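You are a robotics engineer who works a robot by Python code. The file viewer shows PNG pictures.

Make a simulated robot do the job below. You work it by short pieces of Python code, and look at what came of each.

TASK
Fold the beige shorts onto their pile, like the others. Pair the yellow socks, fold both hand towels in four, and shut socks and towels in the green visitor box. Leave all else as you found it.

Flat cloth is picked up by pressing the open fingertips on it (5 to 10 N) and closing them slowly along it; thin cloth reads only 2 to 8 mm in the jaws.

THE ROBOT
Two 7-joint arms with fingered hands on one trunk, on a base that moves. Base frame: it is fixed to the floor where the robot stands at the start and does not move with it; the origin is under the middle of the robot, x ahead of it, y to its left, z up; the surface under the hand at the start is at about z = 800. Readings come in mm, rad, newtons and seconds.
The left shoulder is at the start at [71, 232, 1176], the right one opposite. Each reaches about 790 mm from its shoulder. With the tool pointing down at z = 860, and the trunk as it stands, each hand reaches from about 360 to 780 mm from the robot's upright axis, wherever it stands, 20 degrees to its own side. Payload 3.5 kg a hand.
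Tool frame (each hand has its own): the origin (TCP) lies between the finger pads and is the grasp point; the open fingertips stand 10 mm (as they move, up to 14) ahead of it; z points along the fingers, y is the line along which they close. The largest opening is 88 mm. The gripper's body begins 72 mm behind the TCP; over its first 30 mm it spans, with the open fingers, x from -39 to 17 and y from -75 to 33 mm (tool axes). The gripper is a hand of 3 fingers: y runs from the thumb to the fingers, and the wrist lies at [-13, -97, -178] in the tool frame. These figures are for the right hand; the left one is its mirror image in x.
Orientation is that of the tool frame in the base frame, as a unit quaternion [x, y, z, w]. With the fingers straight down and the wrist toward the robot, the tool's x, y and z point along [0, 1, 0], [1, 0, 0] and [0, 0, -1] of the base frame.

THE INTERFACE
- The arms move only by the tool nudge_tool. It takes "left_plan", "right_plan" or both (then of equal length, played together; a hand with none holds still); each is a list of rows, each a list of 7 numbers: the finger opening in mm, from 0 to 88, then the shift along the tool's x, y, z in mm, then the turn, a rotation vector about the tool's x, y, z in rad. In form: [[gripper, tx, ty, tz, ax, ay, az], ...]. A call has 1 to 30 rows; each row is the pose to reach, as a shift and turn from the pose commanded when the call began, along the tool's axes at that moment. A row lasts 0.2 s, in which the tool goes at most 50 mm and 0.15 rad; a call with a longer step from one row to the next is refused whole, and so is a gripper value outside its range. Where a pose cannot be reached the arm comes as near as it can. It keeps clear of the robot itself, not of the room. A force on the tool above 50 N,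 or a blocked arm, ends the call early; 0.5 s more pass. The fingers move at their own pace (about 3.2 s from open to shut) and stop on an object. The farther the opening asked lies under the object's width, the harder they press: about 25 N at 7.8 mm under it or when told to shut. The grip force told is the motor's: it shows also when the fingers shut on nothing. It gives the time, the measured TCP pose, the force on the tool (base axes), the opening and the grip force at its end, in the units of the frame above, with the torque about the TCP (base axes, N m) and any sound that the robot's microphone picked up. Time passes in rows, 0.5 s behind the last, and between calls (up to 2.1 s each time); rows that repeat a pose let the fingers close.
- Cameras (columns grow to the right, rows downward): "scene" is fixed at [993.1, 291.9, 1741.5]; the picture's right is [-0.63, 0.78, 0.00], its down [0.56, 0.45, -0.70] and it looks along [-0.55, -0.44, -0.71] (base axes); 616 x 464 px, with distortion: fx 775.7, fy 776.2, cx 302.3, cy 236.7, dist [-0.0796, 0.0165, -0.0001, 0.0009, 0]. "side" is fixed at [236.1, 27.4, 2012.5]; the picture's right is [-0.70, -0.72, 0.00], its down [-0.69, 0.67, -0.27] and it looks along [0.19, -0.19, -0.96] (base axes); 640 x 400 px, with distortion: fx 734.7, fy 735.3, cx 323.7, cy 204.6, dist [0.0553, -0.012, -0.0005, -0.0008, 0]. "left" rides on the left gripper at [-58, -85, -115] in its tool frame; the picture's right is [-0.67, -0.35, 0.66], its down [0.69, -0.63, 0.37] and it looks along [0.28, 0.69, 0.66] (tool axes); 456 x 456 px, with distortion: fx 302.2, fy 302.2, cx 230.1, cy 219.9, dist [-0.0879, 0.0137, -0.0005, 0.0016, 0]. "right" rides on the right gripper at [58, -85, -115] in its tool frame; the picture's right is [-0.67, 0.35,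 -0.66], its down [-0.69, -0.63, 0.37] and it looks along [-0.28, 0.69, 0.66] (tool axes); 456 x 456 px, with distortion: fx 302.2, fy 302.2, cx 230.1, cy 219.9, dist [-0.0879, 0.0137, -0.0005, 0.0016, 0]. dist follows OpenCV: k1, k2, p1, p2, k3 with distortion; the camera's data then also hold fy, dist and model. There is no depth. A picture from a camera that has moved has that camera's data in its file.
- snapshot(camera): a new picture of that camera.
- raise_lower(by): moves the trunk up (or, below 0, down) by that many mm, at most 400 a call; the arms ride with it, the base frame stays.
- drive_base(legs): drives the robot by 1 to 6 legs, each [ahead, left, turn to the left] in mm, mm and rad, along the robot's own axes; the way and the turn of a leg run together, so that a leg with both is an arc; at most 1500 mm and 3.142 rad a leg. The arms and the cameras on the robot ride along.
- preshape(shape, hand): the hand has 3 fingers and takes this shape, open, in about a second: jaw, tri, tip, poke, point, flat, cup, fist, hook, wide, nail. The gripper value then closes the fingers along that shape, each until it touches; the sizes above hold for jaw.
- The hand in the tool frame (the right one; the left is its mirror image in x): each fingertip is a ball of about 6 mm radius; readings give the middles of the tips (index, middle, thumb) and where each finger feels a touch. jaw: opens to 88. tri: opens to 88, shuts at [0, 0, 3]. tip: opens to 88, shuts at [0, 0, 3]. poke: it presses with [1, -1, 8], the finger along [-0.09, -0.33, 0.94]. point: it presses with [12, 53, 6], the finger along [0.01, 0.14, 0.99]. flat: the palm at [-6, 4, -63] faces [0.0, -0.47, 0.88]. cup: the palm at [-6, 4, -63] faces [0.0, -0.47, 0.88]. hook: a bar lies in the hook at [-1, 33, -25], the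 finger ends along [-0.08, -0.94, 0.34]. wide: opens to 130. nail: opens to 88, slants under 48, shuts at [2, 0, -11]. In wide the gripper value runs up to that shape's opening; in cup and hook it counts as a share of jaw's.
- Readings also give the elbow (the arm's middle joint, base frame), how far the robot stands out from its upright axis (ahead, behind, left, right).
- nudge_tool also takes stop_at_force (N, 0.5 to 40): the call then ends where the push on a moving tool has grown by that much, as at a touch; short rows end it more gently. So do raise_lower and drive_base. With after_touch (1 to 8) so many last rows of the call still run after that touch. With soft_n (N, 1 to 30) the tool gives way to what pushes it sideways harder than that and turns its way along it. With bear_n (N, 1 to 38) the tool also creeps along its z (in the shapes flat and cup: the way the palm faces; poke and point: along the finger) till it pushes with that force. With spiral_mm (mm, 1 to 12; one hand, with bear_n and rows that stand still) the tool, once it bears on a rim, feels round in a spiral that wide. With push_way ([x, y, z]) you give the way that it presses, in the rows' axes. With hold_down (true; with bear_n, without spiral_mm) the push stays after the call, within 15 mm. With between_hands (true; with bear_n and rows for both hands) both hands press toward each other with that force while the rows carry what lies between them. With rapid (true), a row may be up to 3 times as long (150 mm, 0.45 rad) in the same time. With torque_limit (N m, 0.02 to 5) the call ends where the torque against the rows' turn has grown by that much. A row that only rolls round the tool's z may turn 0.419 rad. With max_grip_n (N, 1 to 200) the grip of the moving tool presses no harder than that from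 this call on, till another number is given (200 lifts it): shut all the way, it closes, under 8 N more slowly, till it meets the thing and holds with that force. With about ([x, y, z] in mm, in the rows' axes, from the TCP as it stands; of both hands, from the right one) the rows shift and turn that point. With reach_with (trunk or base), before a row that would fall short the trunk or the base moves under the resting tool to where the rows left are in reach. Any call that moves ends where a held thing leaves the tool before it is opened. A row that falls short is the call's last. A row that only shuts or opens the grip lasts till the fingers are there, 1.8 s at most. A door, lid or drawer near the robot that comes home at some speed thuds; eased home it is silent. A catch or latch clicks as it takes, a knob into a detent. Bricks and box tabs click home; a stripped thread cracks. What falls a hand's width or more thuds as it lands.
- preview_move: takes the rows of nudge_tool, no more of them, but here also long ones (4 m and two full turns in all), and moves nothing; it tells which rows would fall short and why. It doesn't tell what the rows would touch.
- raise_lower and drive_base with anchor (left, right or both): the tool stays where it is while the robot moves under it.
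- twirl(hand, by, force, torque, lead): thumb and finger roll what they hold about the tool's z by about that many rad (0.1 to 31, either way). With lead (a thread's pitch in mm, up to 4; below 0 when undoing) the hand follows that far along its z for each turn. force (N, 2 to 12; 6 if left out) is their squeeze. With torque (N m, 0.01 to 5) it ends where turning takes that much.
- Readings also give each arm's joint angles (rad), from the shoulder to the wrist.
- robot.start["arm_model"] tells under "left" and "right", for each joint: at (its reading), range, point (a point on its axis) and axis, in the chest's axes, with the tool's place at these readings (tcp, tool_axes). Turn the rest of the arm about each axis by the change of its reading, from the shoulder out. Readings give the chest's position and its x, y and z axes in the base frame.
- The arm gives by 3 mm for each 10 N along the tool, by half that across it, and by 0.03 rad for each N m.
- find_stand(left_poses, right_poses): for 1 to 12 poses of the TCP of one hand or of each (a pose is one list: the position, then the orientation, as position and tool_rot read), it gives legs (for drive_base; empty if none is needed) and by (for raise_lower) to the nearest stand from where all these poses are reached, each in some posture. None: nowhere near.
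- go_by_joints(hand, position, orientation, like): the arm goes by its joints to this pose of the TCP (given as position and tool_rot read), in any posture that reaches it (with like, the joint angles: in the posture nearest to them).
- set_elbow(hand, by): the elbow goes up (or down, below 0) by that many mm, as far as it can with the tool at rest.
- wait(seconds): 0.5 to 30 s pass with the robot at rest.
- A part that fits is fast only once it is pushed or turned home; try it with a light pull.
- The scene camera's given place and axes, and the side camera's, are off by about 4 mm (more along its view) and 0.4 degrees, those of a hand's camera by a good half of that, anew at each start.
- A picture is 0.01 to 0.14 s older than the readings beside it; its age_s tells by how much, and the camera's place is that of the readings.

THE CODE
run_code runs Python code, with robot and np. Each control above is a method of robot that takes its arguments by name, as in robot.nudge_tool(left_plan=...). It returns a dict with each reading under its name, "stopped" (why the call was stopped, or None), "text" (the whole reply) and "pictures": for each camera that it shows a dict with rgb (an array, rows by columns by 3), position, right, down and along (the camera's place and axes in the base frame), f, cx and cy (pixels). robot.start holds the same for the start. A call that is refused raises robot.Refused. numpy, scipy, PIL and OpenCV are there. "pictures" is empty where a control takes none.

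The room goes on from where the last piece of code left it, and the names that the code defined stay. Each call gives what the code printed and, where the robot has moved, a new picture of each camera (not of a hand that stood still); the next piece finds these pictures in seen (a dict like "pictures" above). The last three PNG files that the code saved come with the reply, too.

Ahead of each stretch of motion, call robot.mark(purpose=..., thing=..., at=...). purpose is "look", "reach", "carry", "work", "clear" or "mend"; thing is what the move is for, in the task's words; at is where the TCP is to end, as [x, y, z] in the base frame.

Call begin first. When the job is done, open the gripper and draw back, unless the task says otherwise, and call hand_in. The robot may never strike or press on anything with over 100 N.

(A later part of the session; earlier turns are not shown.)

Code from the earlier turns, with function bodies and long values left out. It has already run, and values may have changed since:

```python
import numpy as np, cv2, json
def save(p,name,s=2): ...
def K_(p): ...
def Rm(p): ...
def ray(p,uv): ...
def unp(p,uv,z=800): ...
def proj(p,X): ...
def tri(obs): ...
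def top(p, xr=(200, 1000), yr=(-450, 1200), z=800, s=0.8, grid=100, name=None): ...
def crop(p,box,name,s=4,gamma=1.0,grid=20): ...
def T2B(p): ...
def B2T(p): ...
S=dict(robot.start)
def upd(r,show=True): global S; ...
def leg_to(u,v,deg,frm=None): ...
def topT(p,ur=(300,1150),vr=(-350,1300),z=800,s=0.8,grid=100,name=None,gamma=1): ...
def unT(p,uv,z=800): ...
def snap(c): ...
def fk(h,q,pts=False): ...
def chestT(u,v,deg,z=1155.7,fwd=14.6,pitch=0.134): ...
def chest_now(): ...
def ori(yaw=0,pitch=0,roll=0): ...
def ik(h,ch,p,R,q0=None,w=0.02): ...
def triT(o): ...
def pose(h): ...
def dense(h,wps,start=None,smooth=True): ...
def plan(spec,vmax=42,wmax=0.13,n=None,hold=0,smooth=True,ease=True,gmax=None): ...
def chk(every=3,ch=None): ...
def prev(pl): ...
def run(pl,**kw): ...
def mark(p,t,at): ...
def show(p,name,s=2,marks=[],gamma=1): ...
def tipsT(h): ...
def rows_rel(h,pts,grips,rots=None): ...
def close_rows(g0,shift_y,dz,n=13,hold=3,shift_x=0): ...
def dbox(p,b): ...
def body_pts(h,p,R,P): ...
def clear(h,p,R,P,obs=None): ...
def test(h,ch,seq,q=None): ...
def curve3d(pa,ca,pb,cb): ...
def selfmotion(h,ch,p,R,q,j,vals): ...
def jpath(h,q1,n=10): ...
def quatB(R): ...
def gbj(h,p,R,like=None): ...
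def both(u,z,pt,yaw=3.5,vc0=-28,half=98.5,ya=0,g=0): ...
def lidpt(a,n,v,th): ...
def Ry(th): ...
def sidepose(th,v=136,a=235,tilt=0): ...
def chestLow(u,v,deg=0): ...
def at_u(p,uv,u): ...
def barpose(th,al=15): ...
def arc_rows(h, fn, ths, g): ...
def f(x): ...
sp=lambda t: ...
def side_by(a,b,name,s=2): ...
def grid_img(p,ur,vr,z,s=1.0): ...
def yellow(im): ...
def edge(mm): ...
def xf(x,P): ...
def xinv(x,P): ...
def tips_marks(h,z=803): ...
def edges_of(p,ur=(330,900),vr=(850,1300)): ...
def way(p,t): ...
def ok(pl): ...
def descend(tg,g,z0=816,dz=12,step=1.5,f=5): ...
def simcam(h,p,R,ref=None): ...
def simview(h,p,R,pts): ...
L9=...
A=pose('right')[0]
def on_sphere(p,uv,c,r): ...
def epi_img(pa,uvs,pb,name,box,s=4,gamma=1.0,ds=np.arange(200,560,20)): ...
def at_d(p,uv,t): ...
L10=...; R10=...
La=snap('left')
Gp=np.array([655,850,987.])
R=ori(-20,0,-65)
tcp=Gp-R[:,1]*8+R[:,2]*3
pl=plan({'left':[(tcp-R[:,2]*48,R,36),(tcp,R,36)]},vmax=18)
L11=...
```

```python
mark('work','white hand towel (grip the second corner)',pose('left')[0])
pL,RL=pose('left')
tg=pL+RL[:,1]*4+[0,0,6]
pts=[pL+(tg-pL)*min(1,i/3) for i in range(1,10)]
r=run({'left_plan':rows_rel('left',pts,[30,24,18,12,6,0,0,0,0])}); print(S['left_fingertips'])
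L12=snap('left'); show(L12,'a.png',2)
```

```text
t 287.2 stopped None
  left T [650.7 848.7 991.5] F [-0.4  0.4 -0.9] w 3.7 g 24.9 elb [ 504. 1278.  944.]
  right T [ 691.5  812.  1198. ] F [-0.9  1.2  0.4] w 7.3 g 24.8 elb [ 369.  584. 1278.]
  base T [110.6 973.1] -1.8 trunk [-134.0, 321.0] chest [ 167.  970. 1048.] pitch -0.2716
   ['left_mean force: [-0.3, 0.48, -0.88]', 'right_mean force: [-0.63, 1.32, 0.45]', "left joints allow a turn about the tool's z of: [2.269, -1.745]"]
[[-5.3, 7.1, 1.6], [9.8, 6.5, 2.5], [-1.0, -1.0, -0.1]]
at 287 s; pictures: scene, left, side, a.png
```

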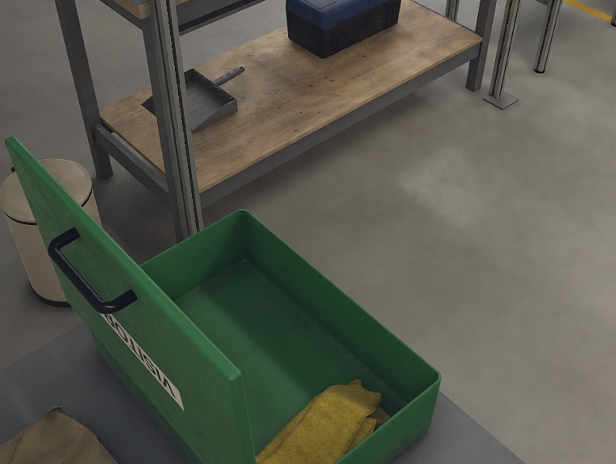

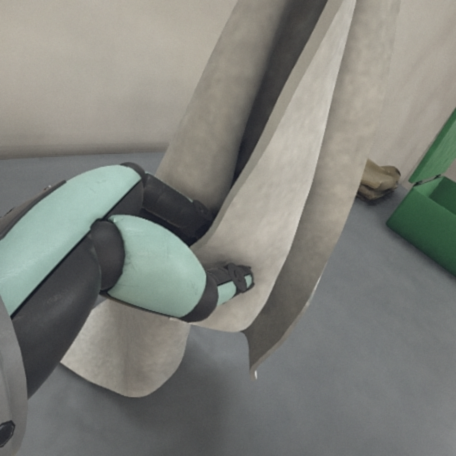

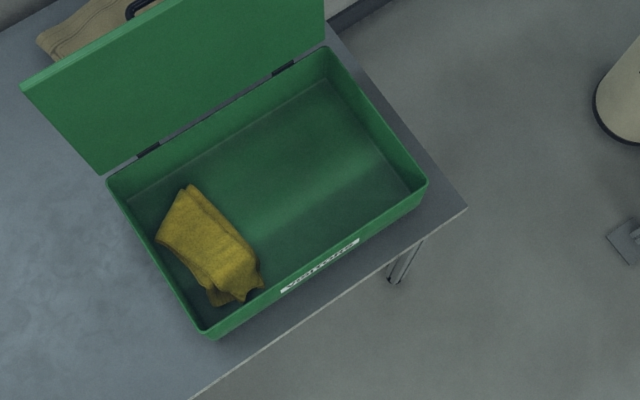

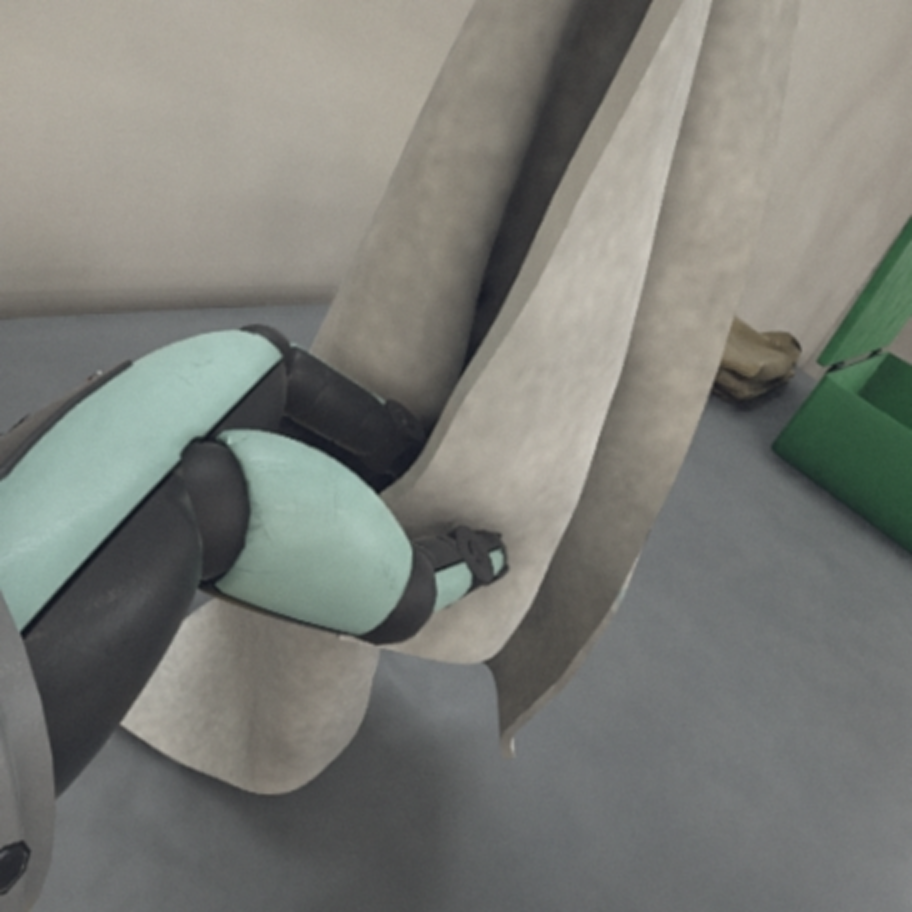

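```python
pR,RR=pose('right'); pL,RL=pose('left')
wl=[((655,895,1040),ori(-12,4,-45),0),((690,935,1115),ori(-5,10,-18),0),((740,950,1180),ori(0,15,5),0)]
wr=[((700,775,1196),ori(0,15),0),((718,745,1188),ori(0,15),0),((740,730,1180),ori(0,15),0)]
pl=plan({'left':wl,'right':wr},vmax=26,wmax=0.11)
a,b=plan.traj['left'][0],plan.traj['right'][0]; print(np.linalg.norm(a-b,axis=1).round())
if ok(pl):
    chk(5)
    mark('work','white hand towel (spread it)',(740,950,1180))
    r=run(pl); L13=snap('left'); R13=snap('right'); show(L13,'l.png',2); show(R13,'r.png',2)
```

```text
[212. 208. 204. 203. 202. 201. 201. 202. 204. 206. 209. 212. 216. 219.
 220.]
rows 15 every row is in reach
left 0 [651. 852. 995.] err 0.0 [ 1.34  0.6  -0.7   1.77  1.44 -0.95  1.59] el [ 507. 1280.  947.] wr [ 614. 1040. 1062.]
left 5 [ 660.  907. 1058.] err 0.0 [ 1.67  0.79 -0.8   1.86  1.53 -1.42  1.89] el [ 520. 1300. 1061.] wr [ 574. 1044. 1180.]
left 10 [ 702.  941. 1134.] err 0.0 [ 2.07  0.73 -0.98  1.56  1.73 -1.87  1.87] el [ 513. 1249. 1166.] wr [ 577.  995. 1284.]
left 14 [ 740.  950. 1180.] err 0.0 [ 2.26  0.57 -1.08  1.19  1.72 -2.06  1.71] el [ 500. 1187. 1204.] wr [ 600.  947. 1327.]
right 0 [ 692.  809. 1198.] err 0.0 [ 2.67  1.2  -1.76  1.66 -1.97  1.44 -2.54] el [ 372.  583. 1276.] wr [ 553.  795. 1346.]
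right 5 [ 704.  766. 1195.] err 0.0 [ 2.64  1.28 -1.77  1.65 -1.96  1.39 -2.62] el [ 365.  562. 1263.] wr [ 564.  753. 1341.]
right 10 [ 724.  740. 1186.] err 0.0 [ 2.59  1.3  -1.78  1.59 -1.94  1.34 -2.68] el [ 369.  554. 1253.] wr [ 584.  727. 1333.]
right 14 [ 740.  730. 1180.] err 0.0 [ 2.55  1.29 -1.78  1.54 -1.93  1.3  -2.71] el [ 376.  556. 1249.] wr [ 600.  717. 1327.]
t 291.9 stopped None
  left T [ 739.4  951.5 1179.6] F [ 0.4 -0.5 -0.8] w 2.7 g 25.2 elb [ 496. 1192. 1208.]
  right T [ 739.5  731.4 1180. ] F [-0.2 -1.   0.1] w 7.2 g 24.6 elb [ 372.  554. 1249.]
  base T [110.6 973.1] -1.8 trunk [-134.0, 321.0] chest [ 167.  970. 1048.] pitch -0.2717
   ["left joints allow a turn about the tool's z of: [1.571, -0.873]", "right joints allow a turn about the tool's z of: [1.92, -0.175]"]
at 292 s; pictures: scene, right, left, side, l.png, r.png
```

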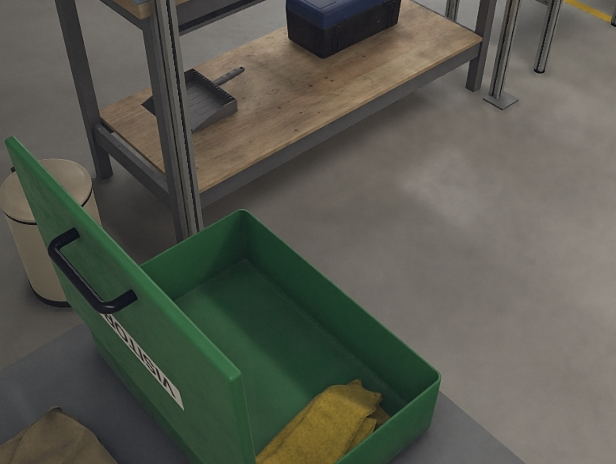

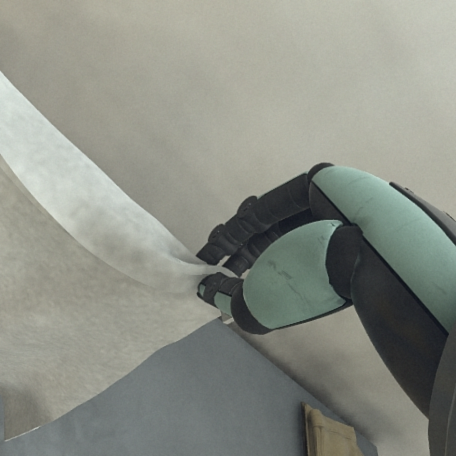

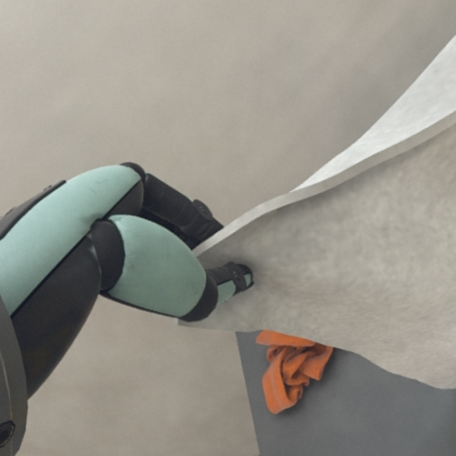

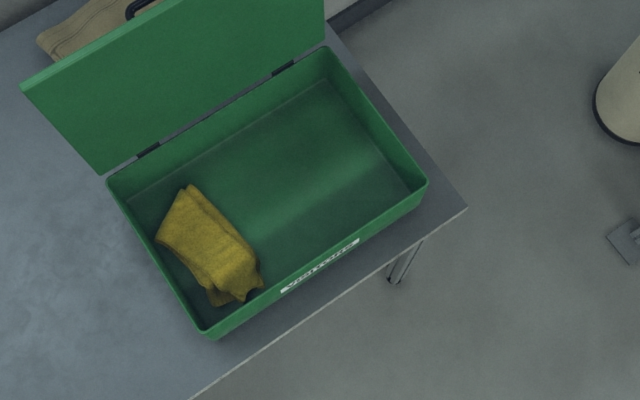

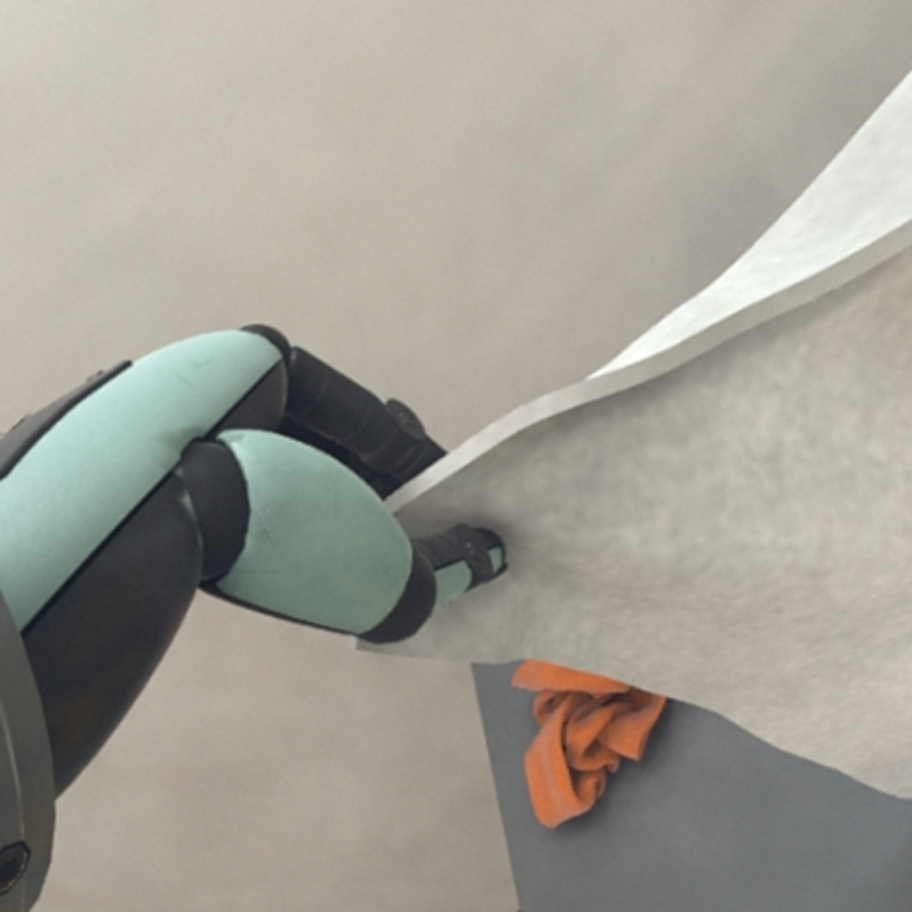

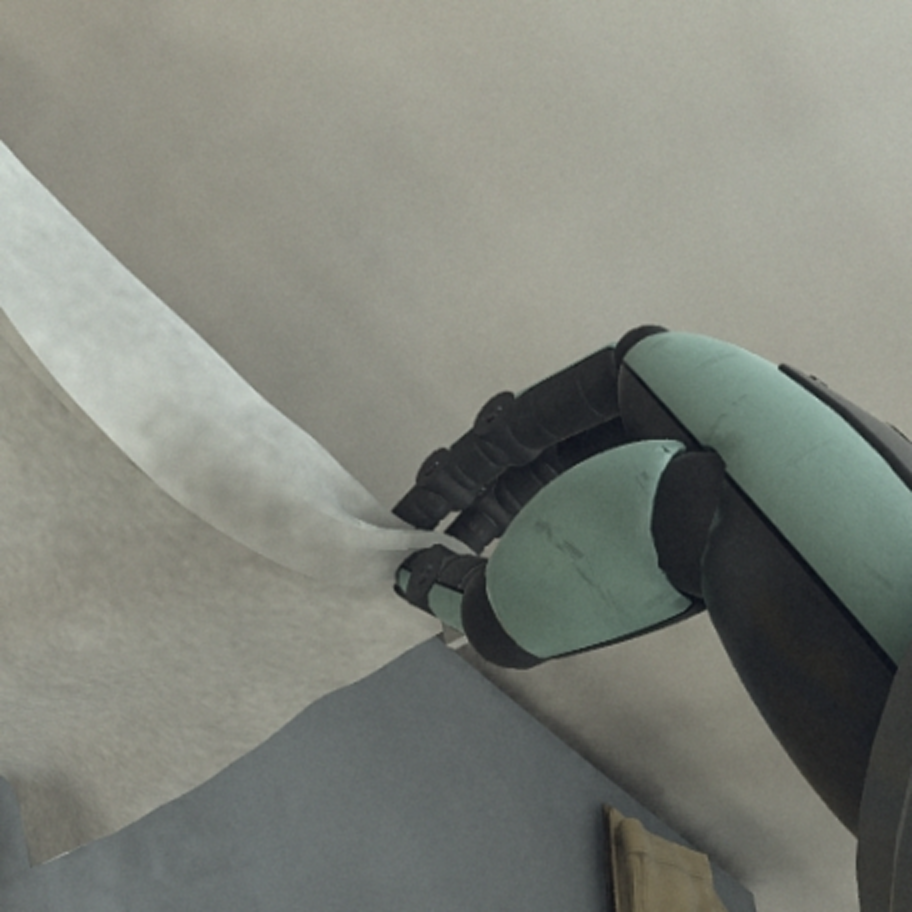

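```python
path=[((880,1175),28),((945,1150),35),((930,1105),35),((800,975),33),((690,865),30),((640,830),30),((625,828),30)]
def two(path,vl,vr,rl=3,g=0,yaw=0):
    return {'left':[((u,vl,z),ori(yaw,p,rl),g) for (u,z),p in path],'right':[((u,vr,z),ori(yaw,p,0),g) for (u,z),p in path]}
pl=plan(two(path,936,708),vmax=32)
if ok(pl):
    chk(5)
```

```text
rows 24 left hand would fall short: row 6, 7, 8, 9 (row 6: the arm is stretched; short by 9.0 mm and 0.017 rad; another posture of the arm reaches the last pose; with reach_with the robot looks for a place from which the rows are in reach)
at 295 s; pictures: scene, side
```

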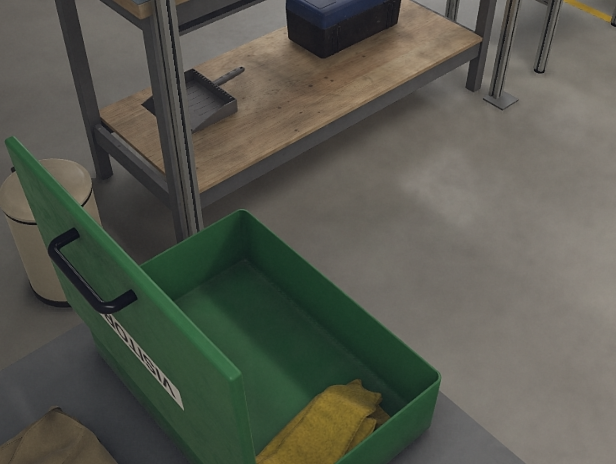

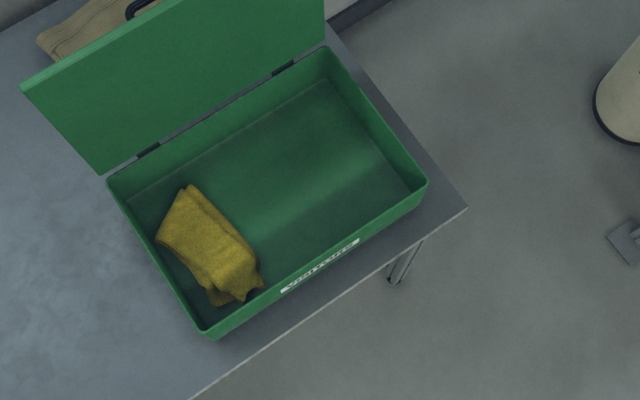

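```python
mark('carry','white hand towel to the free part of the table',(745,530,1180))
r=upd(robot.drive_base(legs=[leg_to(112,545,0)]))
sd=snap('side'); sc=snap('scene')
vc=B2T([*S['robot x, y, heading'][:2],0])[1]-15
pl=plan(two(path,vc+114,vc-114),vmax=32)
if ok(pl): chk(5)
```

```text
t 298.1 stopped None
  left T [ 744.8  551.7 1180. ] F [ 0.1 -0.5 -1.3] w 2.7 g 25.4 elb [ 492.  782. 1208.]
  right T [ 753.9  331.7 1180.1] F [-2.1  0.4  1.6] w 7.2 g 25.3 elb [ 394.  140. 1249.]
  base T [114.  545.4] 0.6 trunk [-134.0, 321.0] chest [ 172.  546. 1048.] pitch -0.2717
rows 24 right hand would fall short: row 16, 17, 18, 19, 20, 21, 22, 23, 24 (row 16: joint 3, 5 at its end (1 is at the shoulder); short by 11.0 mm and 0.0 rad; another posture of the arm reaches the last pose; with reach_with the robot looks for a place from which the rows are in reach)
at 299 s; pictures: scene, right, left, side
```

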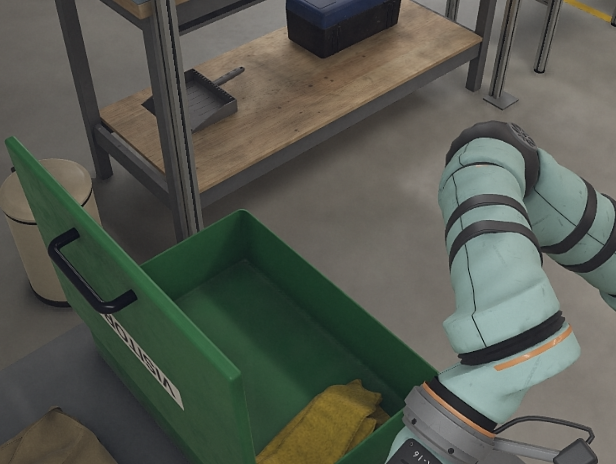

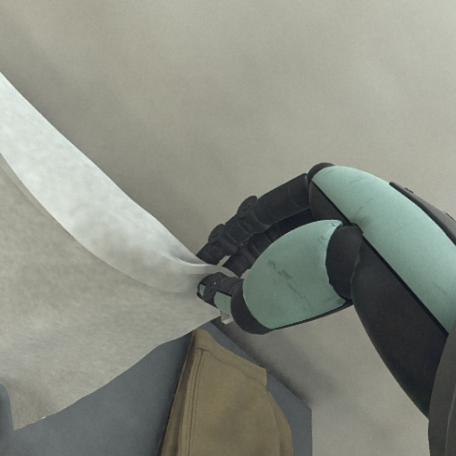

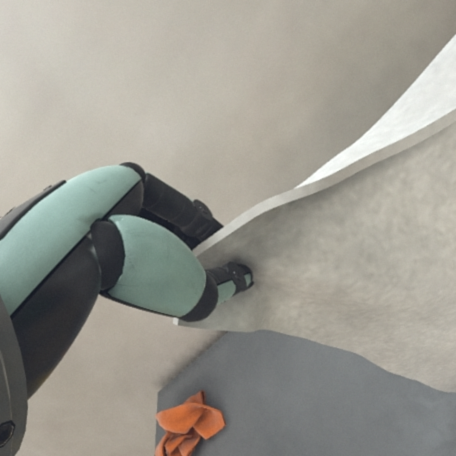

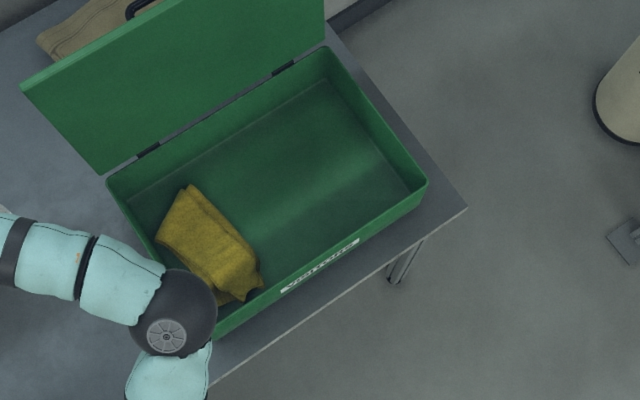

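```python
def two(path,vl,vr,rl=3,g=0):
    return {'left':[((u,vl,z),ori(0,p,rl),g) for (u,z),p,q in path],'right':[((u,vr,z-(8 if z<835 else 0)),ori(0,q,0),g) for (u,z),p,q in path]}
for pe in (20,12,5):
    path=[((880,1175),28,28),((950,1150),35,35),((935,1105),35,33),((805,975),33,(pe+28)/2),((695,865),30,pe),((648,830),30,pe),((632,828),30,pe)]
    pl=plan(two(path,vc+114,vc-114),vmax=32); print(pe,end=' ')
    if ok(pl): chk(6); break
```

```text
20 rows 25 right hand would fall short: row 21, 22, 23, 24, 25 (row 21: joint 3, 5 at its end (1 is at the shoulder); short by 22.0 mm and 0.0 rad; another posture of the arm reaches the last pose; with reach_with the robot looks for a place from which the rows are in reach)
12 rows 25 right hand would fall short: row 24, 25 (row 24: joint 3, 5 at its end (1 is at the shoulder); short by 23.0 mm and 0.017 rad; another posture of the arm reaches the last pose; with reach_with the robot looks for a place from which the rows are in reach)
5 rows 25 every row is in reach
left 0 [ 750.  559. 1180.] err 0.0 [ 2.25  0.6  -1.09  1.22  1.7  -2.03  1.69] el [ 497.  786. 1203.] wr [ 609.  551. 1325.]
left 6 [ 902.  644. 1172.] err 0.0 [ 2.1   0.6  -1.09  0.83  1.2  -1.3   1.11] el [ 513.  799. 1163.] wr [ 729.  648. 1278.]
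left 12 [ 885.  644. 1044.] err 0.0 [ 1.84  0.75 -1.18  1.32  0.89 -1.29  1.53] el [ 519.  863. 1094.] wr [ 704.  648. 1137.]
left 18 [747. 644. 915.] err 0.0 [ 1.55  0.89 -1.23  1.98  0.81 -1.74  2.04] el [ 495.  924. 1027.] wr [ 572.  648. 1016.]
left 24 [632. 644. 828.] err 0.0 [ 1.28  0.84 -1.3   2.3   0.73 -2.14  2.34] el [470. 934. 949.] wr [459. 648. 934.]
right 0 [ 759.  338. 1180.] err 0.0 [ 2.53  1.27 -1.76  1.53 -1.95  1.29 -2.68] el [ 403.  145. 1248.] wr [ 618.  320. 1325.]
right 6 [ 902.  416. 1172.] err 0.0 [ 2.32  0.82 -1.72  0.98 -2.1   0.98 -2.5 ] el [ 488.  258. 1218.] wr [ 729.  404. 1278.]
right 12 [ 885.  416. 1044.] err 0.0 [ 2.19  0.9  -1.78  1.3  -2.35  0.94 -2.13] el [ 496.  225. 1183.] wr [ 720.  404. 1162.]
right 18 [747. 416. 917.] err 0.0 [ 2.15  1.07 -1.87  1.87 -2.48  1.15 -1.87] el [ 477.  176. 1175.] wr [ 620.  404. 1074.]
right 24 [632. 416. 820.] err 0.0 [ 2.03  1.08 -1.95  2.25 -2.81  1.35 -1.57] el [ 483.  164. 1143.] wr [520. 404. 989.]
at 300 s; pictures: scene, side
```

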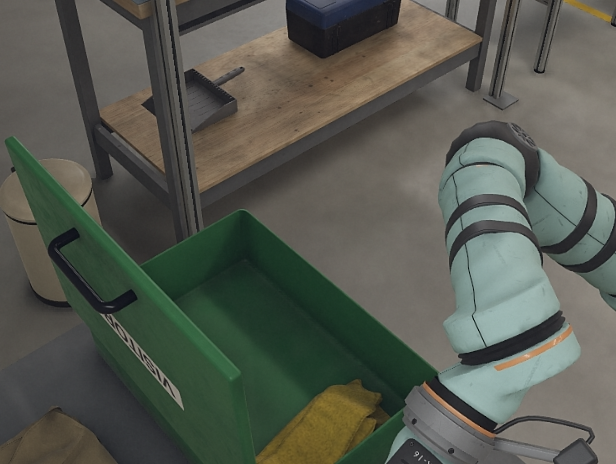

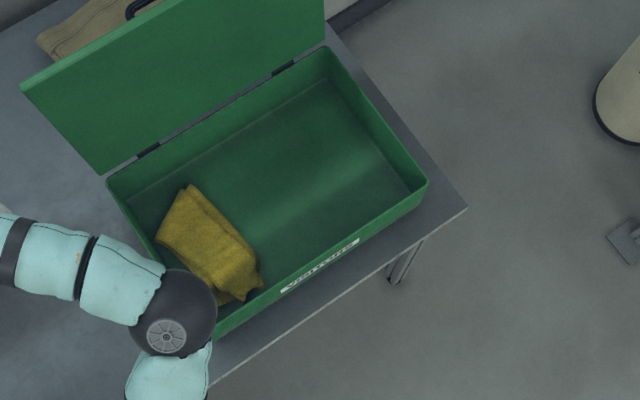

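```python
mark('work','white hand towel (lay it flat)',(632,vc,825))
r=run(pl); print(S['left_joint angles'],S['right_joint angles'])
L14=snap('left'); R14=snap('right'); show(L14,'l.png',2); show(R14,'r.png',2)
```

```text
t 305.8 stopped None
  left T [632.7 644.  828. ] F [ 0.5  1.1 -1.3] w 2.5 g 24.5 elb [466. 934. 943.]
  right T [632.1 416.2 819.7] F [0.8 0.9 2.8] w 3.9 g 25.1 elb [ 480.  163. 1145.]
  base T [114.  545.5] 0.6 trunk [-134.0, 321.0] chest [ 172.  547. 1048.] pitch -0.2715
   ["left joints allow a turn about the tool's z of: [1.92, -1.396]", "right joints allow a turn about the tool's z of: [5.585, -1.222]"]
[1.257, 0.834, -1.272, 2.309, 0.726, -2.161, 2.327] [2.032, 1.082, -1.955, 2.258, -2.81, 1.347, -1.566]
at 306 s; pictures: scene, right, left, side, l.png, r.png
```

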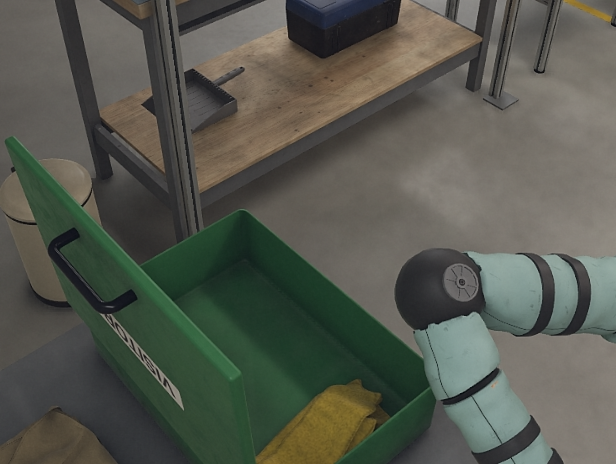

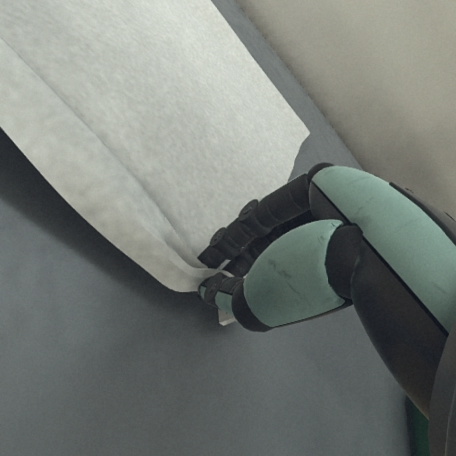

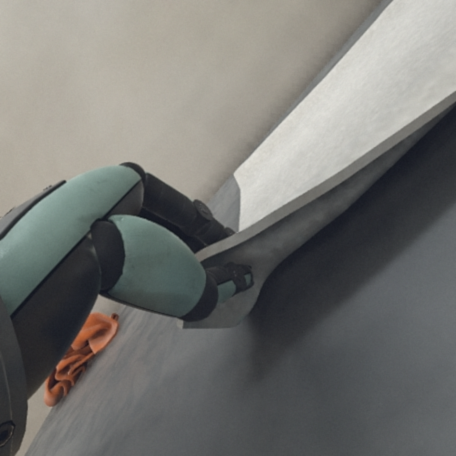

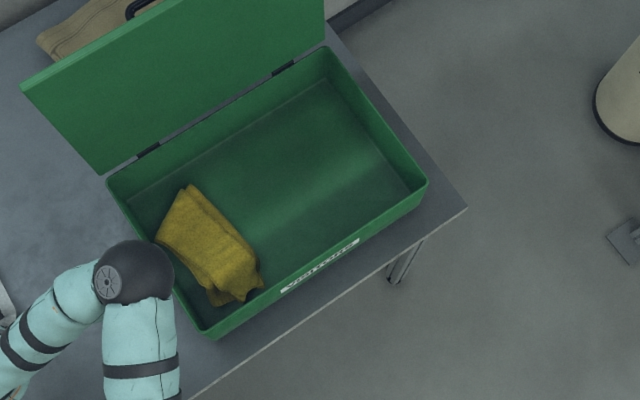

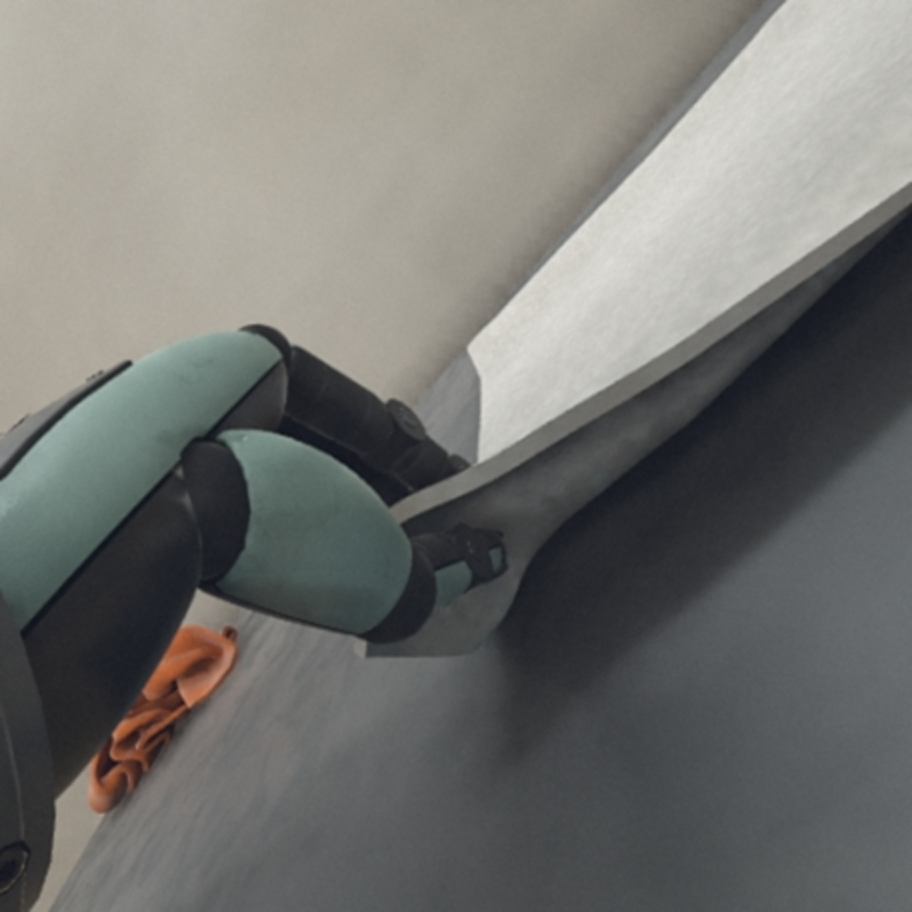

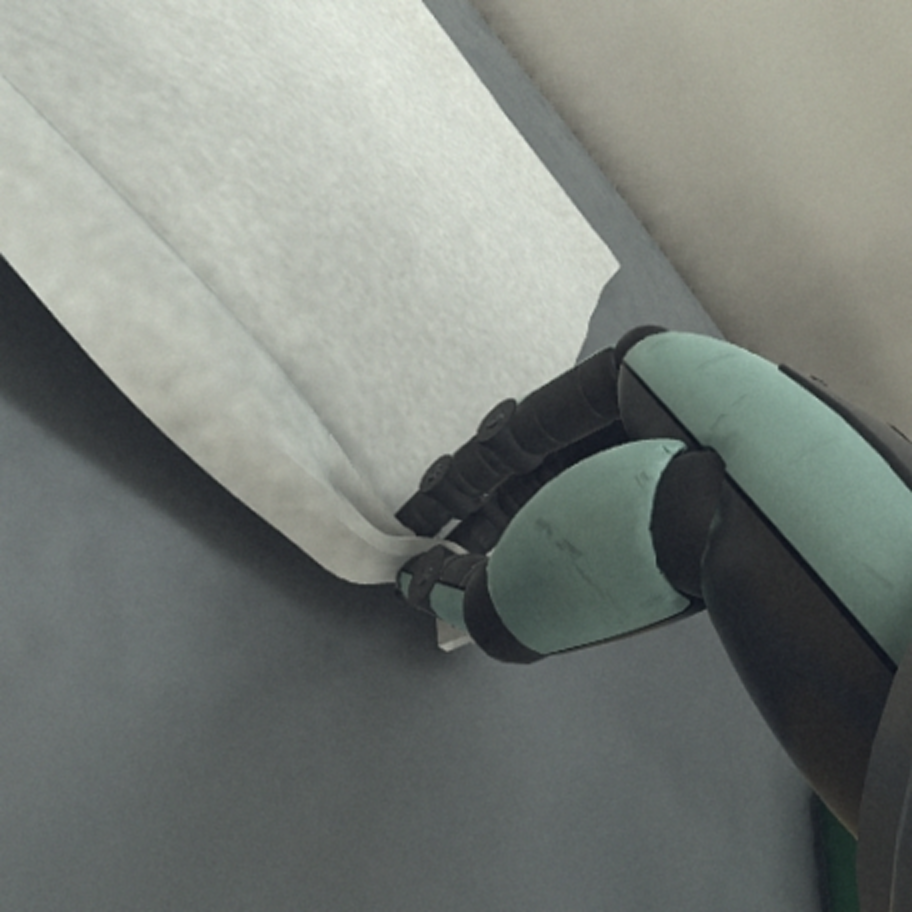

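```python
pR,RR=pose('right'); pL,RL=pose('left')
wl=[(pL+[-4,0,4],RL,34),(pL+[-26,0,32],ori(0,22,2),44),(pL+[-20,2,80],ori(0,10),52),((660,650,985),ori(0,0),60)]
wr=[(pR+[0,0,1],RR,34),(pR+[-4,0,28],ori(0,3),44),(pR+[0,0,85],ori(0,0),52),((660,412,985),ori(0,0),60)]
pl=plan({'left':wl,'right':wr},vmax=36,gmax=7)
if ok(pl):
    mark('clear','white hand towel',(660,530,985))
    r=run(pl); L15=snap('left'); R15=snap('right')
    topT(L15,(550,1050),(300,800),804,1.6,50,'tl.png'); topT(R15,(550,1050),(300,800),804,1.6,50,'tr.png')
```

```text
rows 13 every row is in reach
t 309.9 stopped None
  left T [659.5 649.6 985.3] F [ 0.1 -0.2 -0.5] w 62.4 g 0.0 elb [ 494.  924. 1065.]
  right T [659.7 411.8 985.4] F [0.  1.  0.6] w 62.0 g 0.1 elb [ 429.  150. 1223.]
  base T [114.  545.5] 0.6 trunk [-134.0, 321.0] chest [ 172.  547. 1048.] pitch -0.2715
   ["left joints allow a turn about the tool's z of: [2.094, -1.396]", "right joints allow a turn about the tool's z of: [5.411, -0.698]"]
at 310 s; pictures: scene, right, left, side, tl.png, tr.png
```

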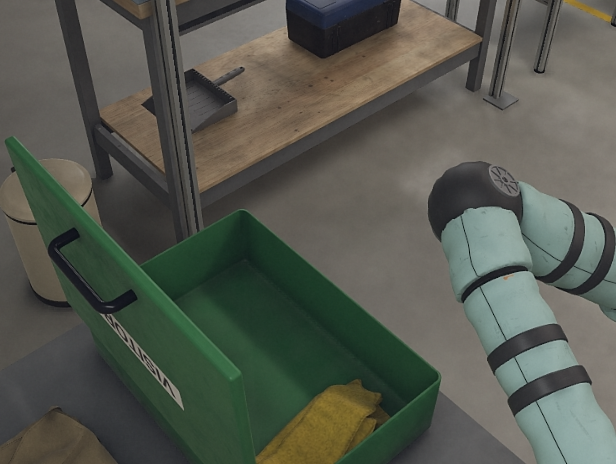

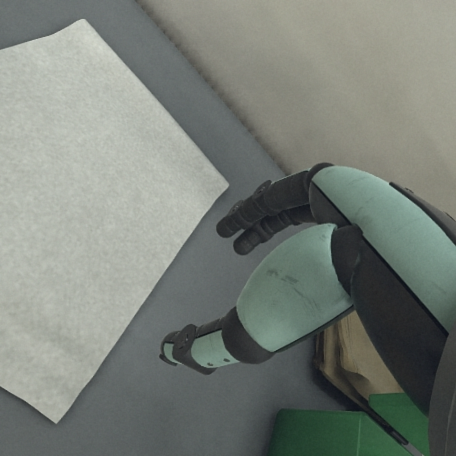

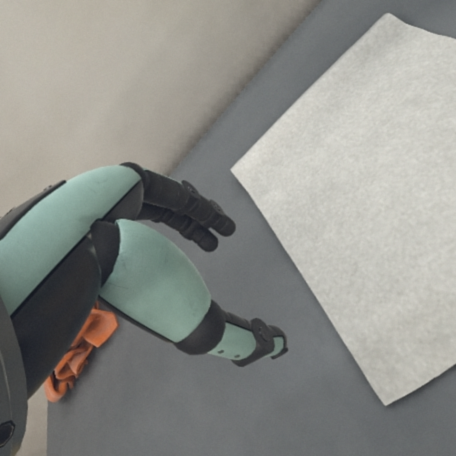

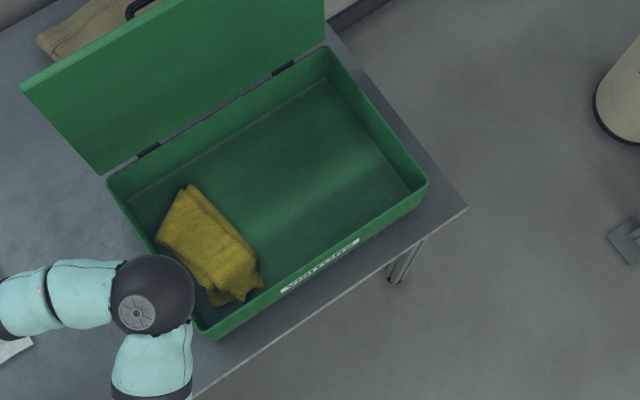

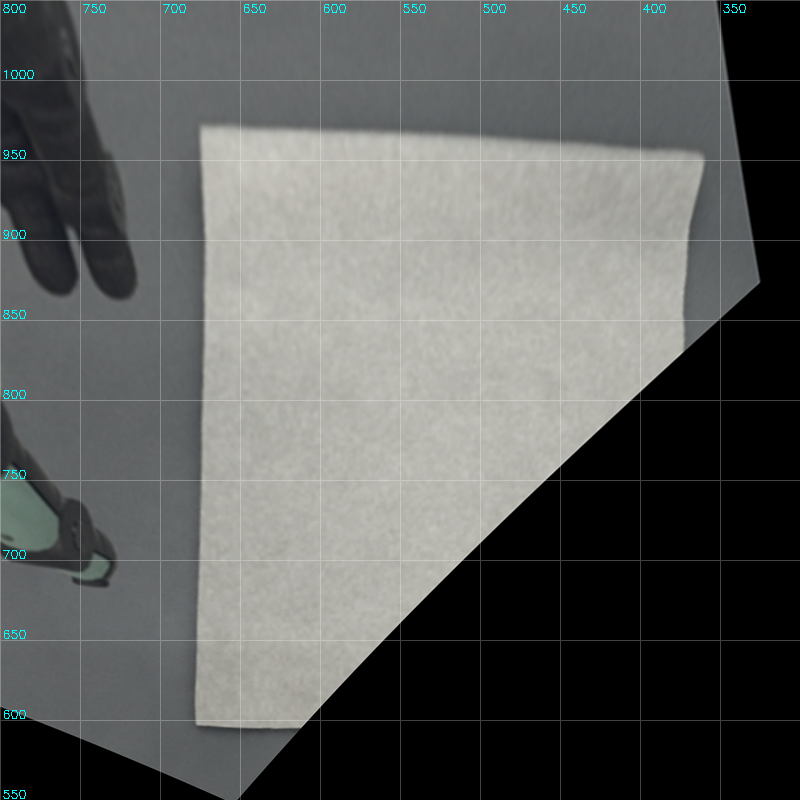

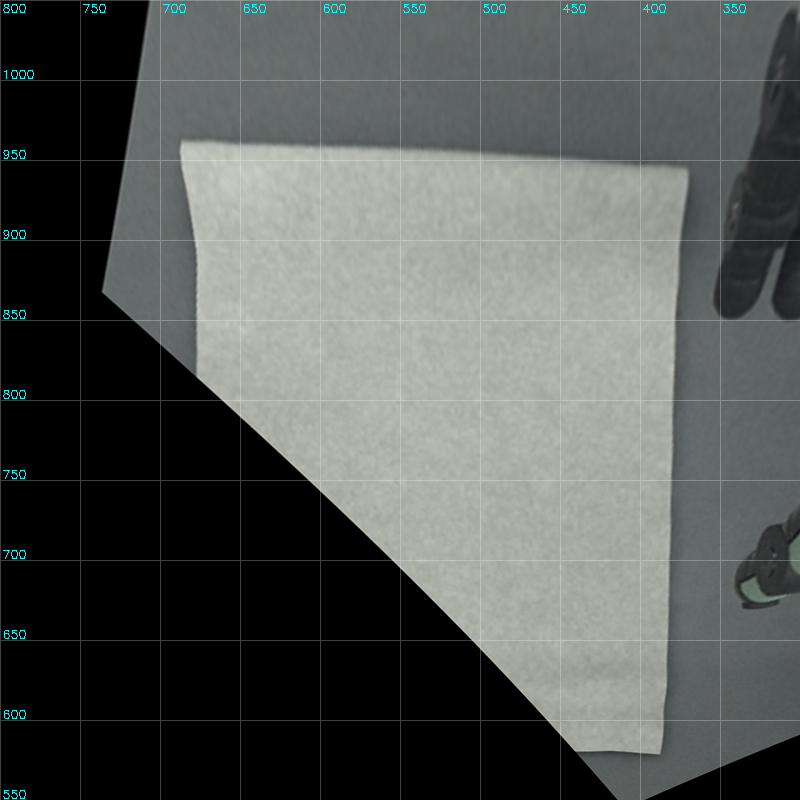

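```python
print(triT([(L15,(231.5,170)),(R15,(84,19))]),triT([(L15,(388,13)),(R15,(229,186))]))
print(unT(L15,(386,405),804),unT(R15,(56,423),804))
crop(L15,(210,120,300,240),'a.png',8); crop(R15,(150,130,250,280),'b.png',7); crop(R14,(250,80,330,190),'c.png',8)
```

```text
(array([921.4, 664. , 835.9]), [1.4, 1.4]) (array([927.9, 373.1, 818. ]), [2.3, 2.3])
[596.98785927 676.52057136 804.        ] [579.09811492 387.8059034  804.        ]
at 310 s; pictures: a.png, b.png, c.png
```

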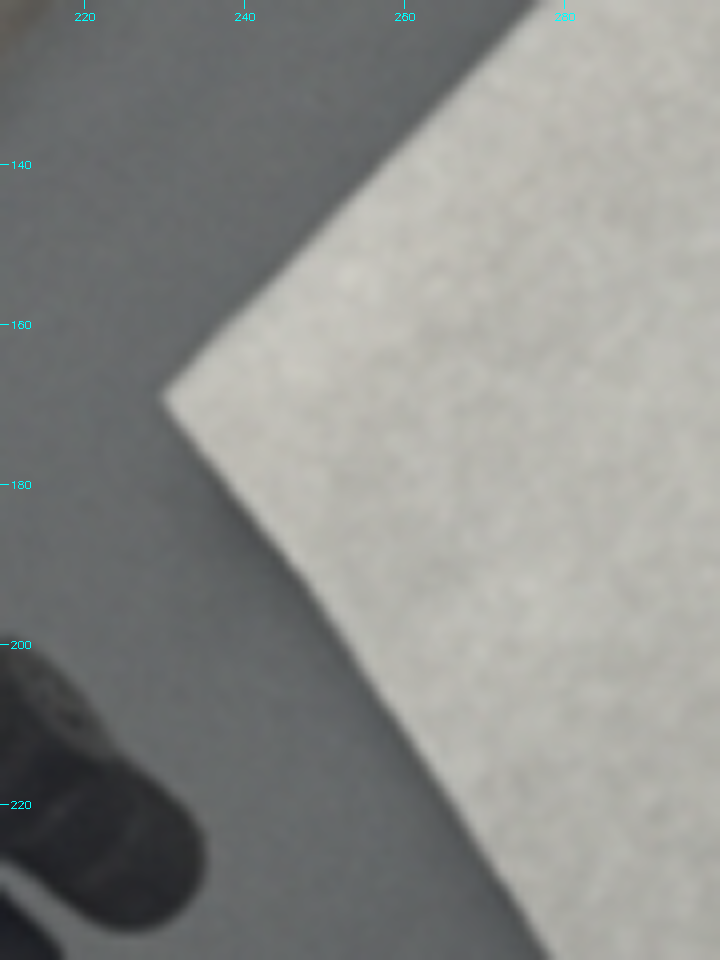

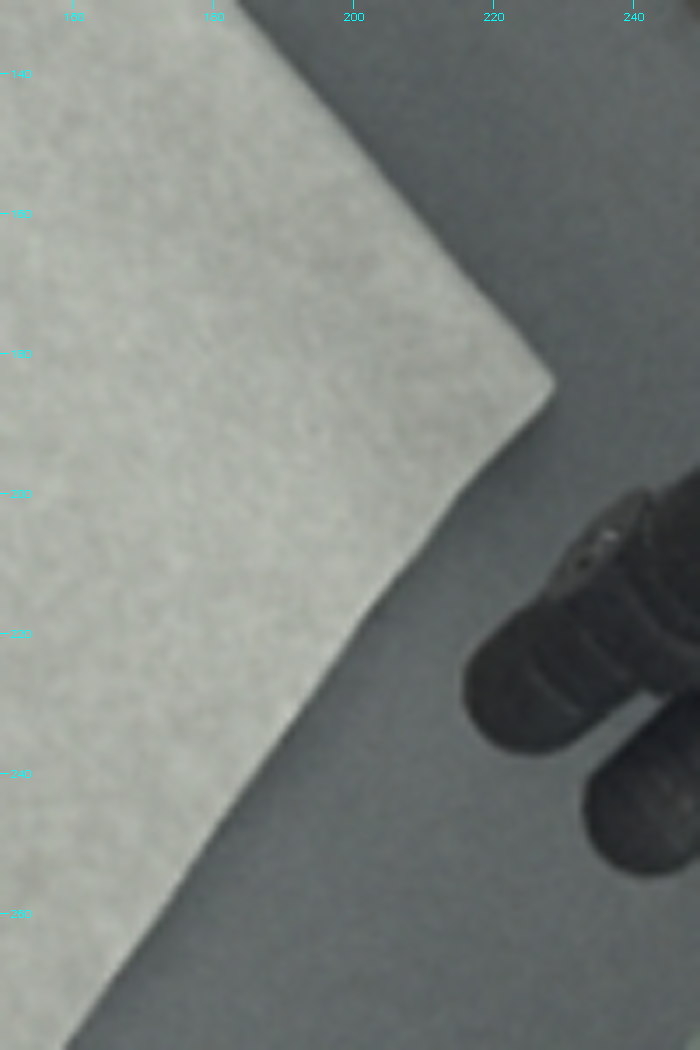

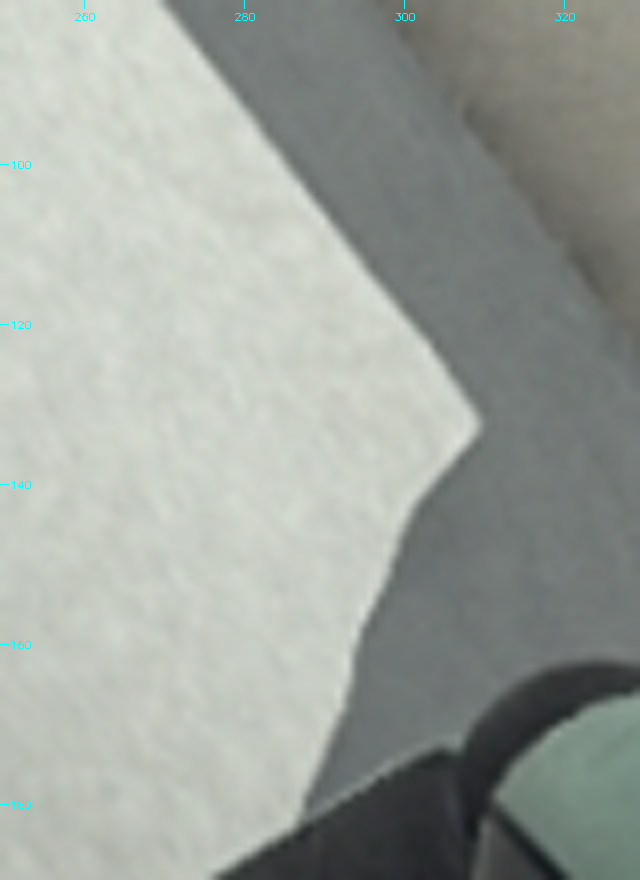

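```python
def at_ax(p,uv,ax,val):
    o=B2T(p['position']); d=B2T(np.asarray(ray(p,uv)).reshape(-1)); return o+d*(val-o[ax])/d[ax]
for v in (695,703,711): print('B',at_ax(R13,(15,432),1,v).round(), 'A',at_ax(R13,(226,323),1,v).round())
crop(R13,(0,300,240,456),'a.png',4); crop(L13,(256,300,456,456),'b.png',4)
print('B hanging',triT([(L10,(325,369)),(L11,(252,362)),(L12,(256,378))]),triT([(L9,(337,162)),(L10,(325,369)),(L11,(252,362))]))
print('D',unT(L10,(131,370),805),unT(L9,(266,265),805))
print('C',triT([(L10,(302,337)),(L12,(178,322))]))
topT(L14,(550,1050),(300,800),804,1.6,50,'tl.png')
```

```text
B [733. 695. 796.] A [ 750.  695. 1151.]
B [724. 703. 836.] A [ 740.  703. 1161.]
B [715. 711. 876.] A [ 729.  711. 1171.]
B hanging (array([627.4, 797. , 876.2]), [2.8, 2.4, 4.6]) (array([629.1, 803.5, 885.7]), [1.4, 1.5, 1.4])
D [767.9718513  916.63834905 805.        ] [771.73457458 907.50995341 805.        ]
C (array([662.9, 868.2, 955.2]), [3.3, 3.3])
at 310 s; pictures: a.png, b.png, tl.png
```

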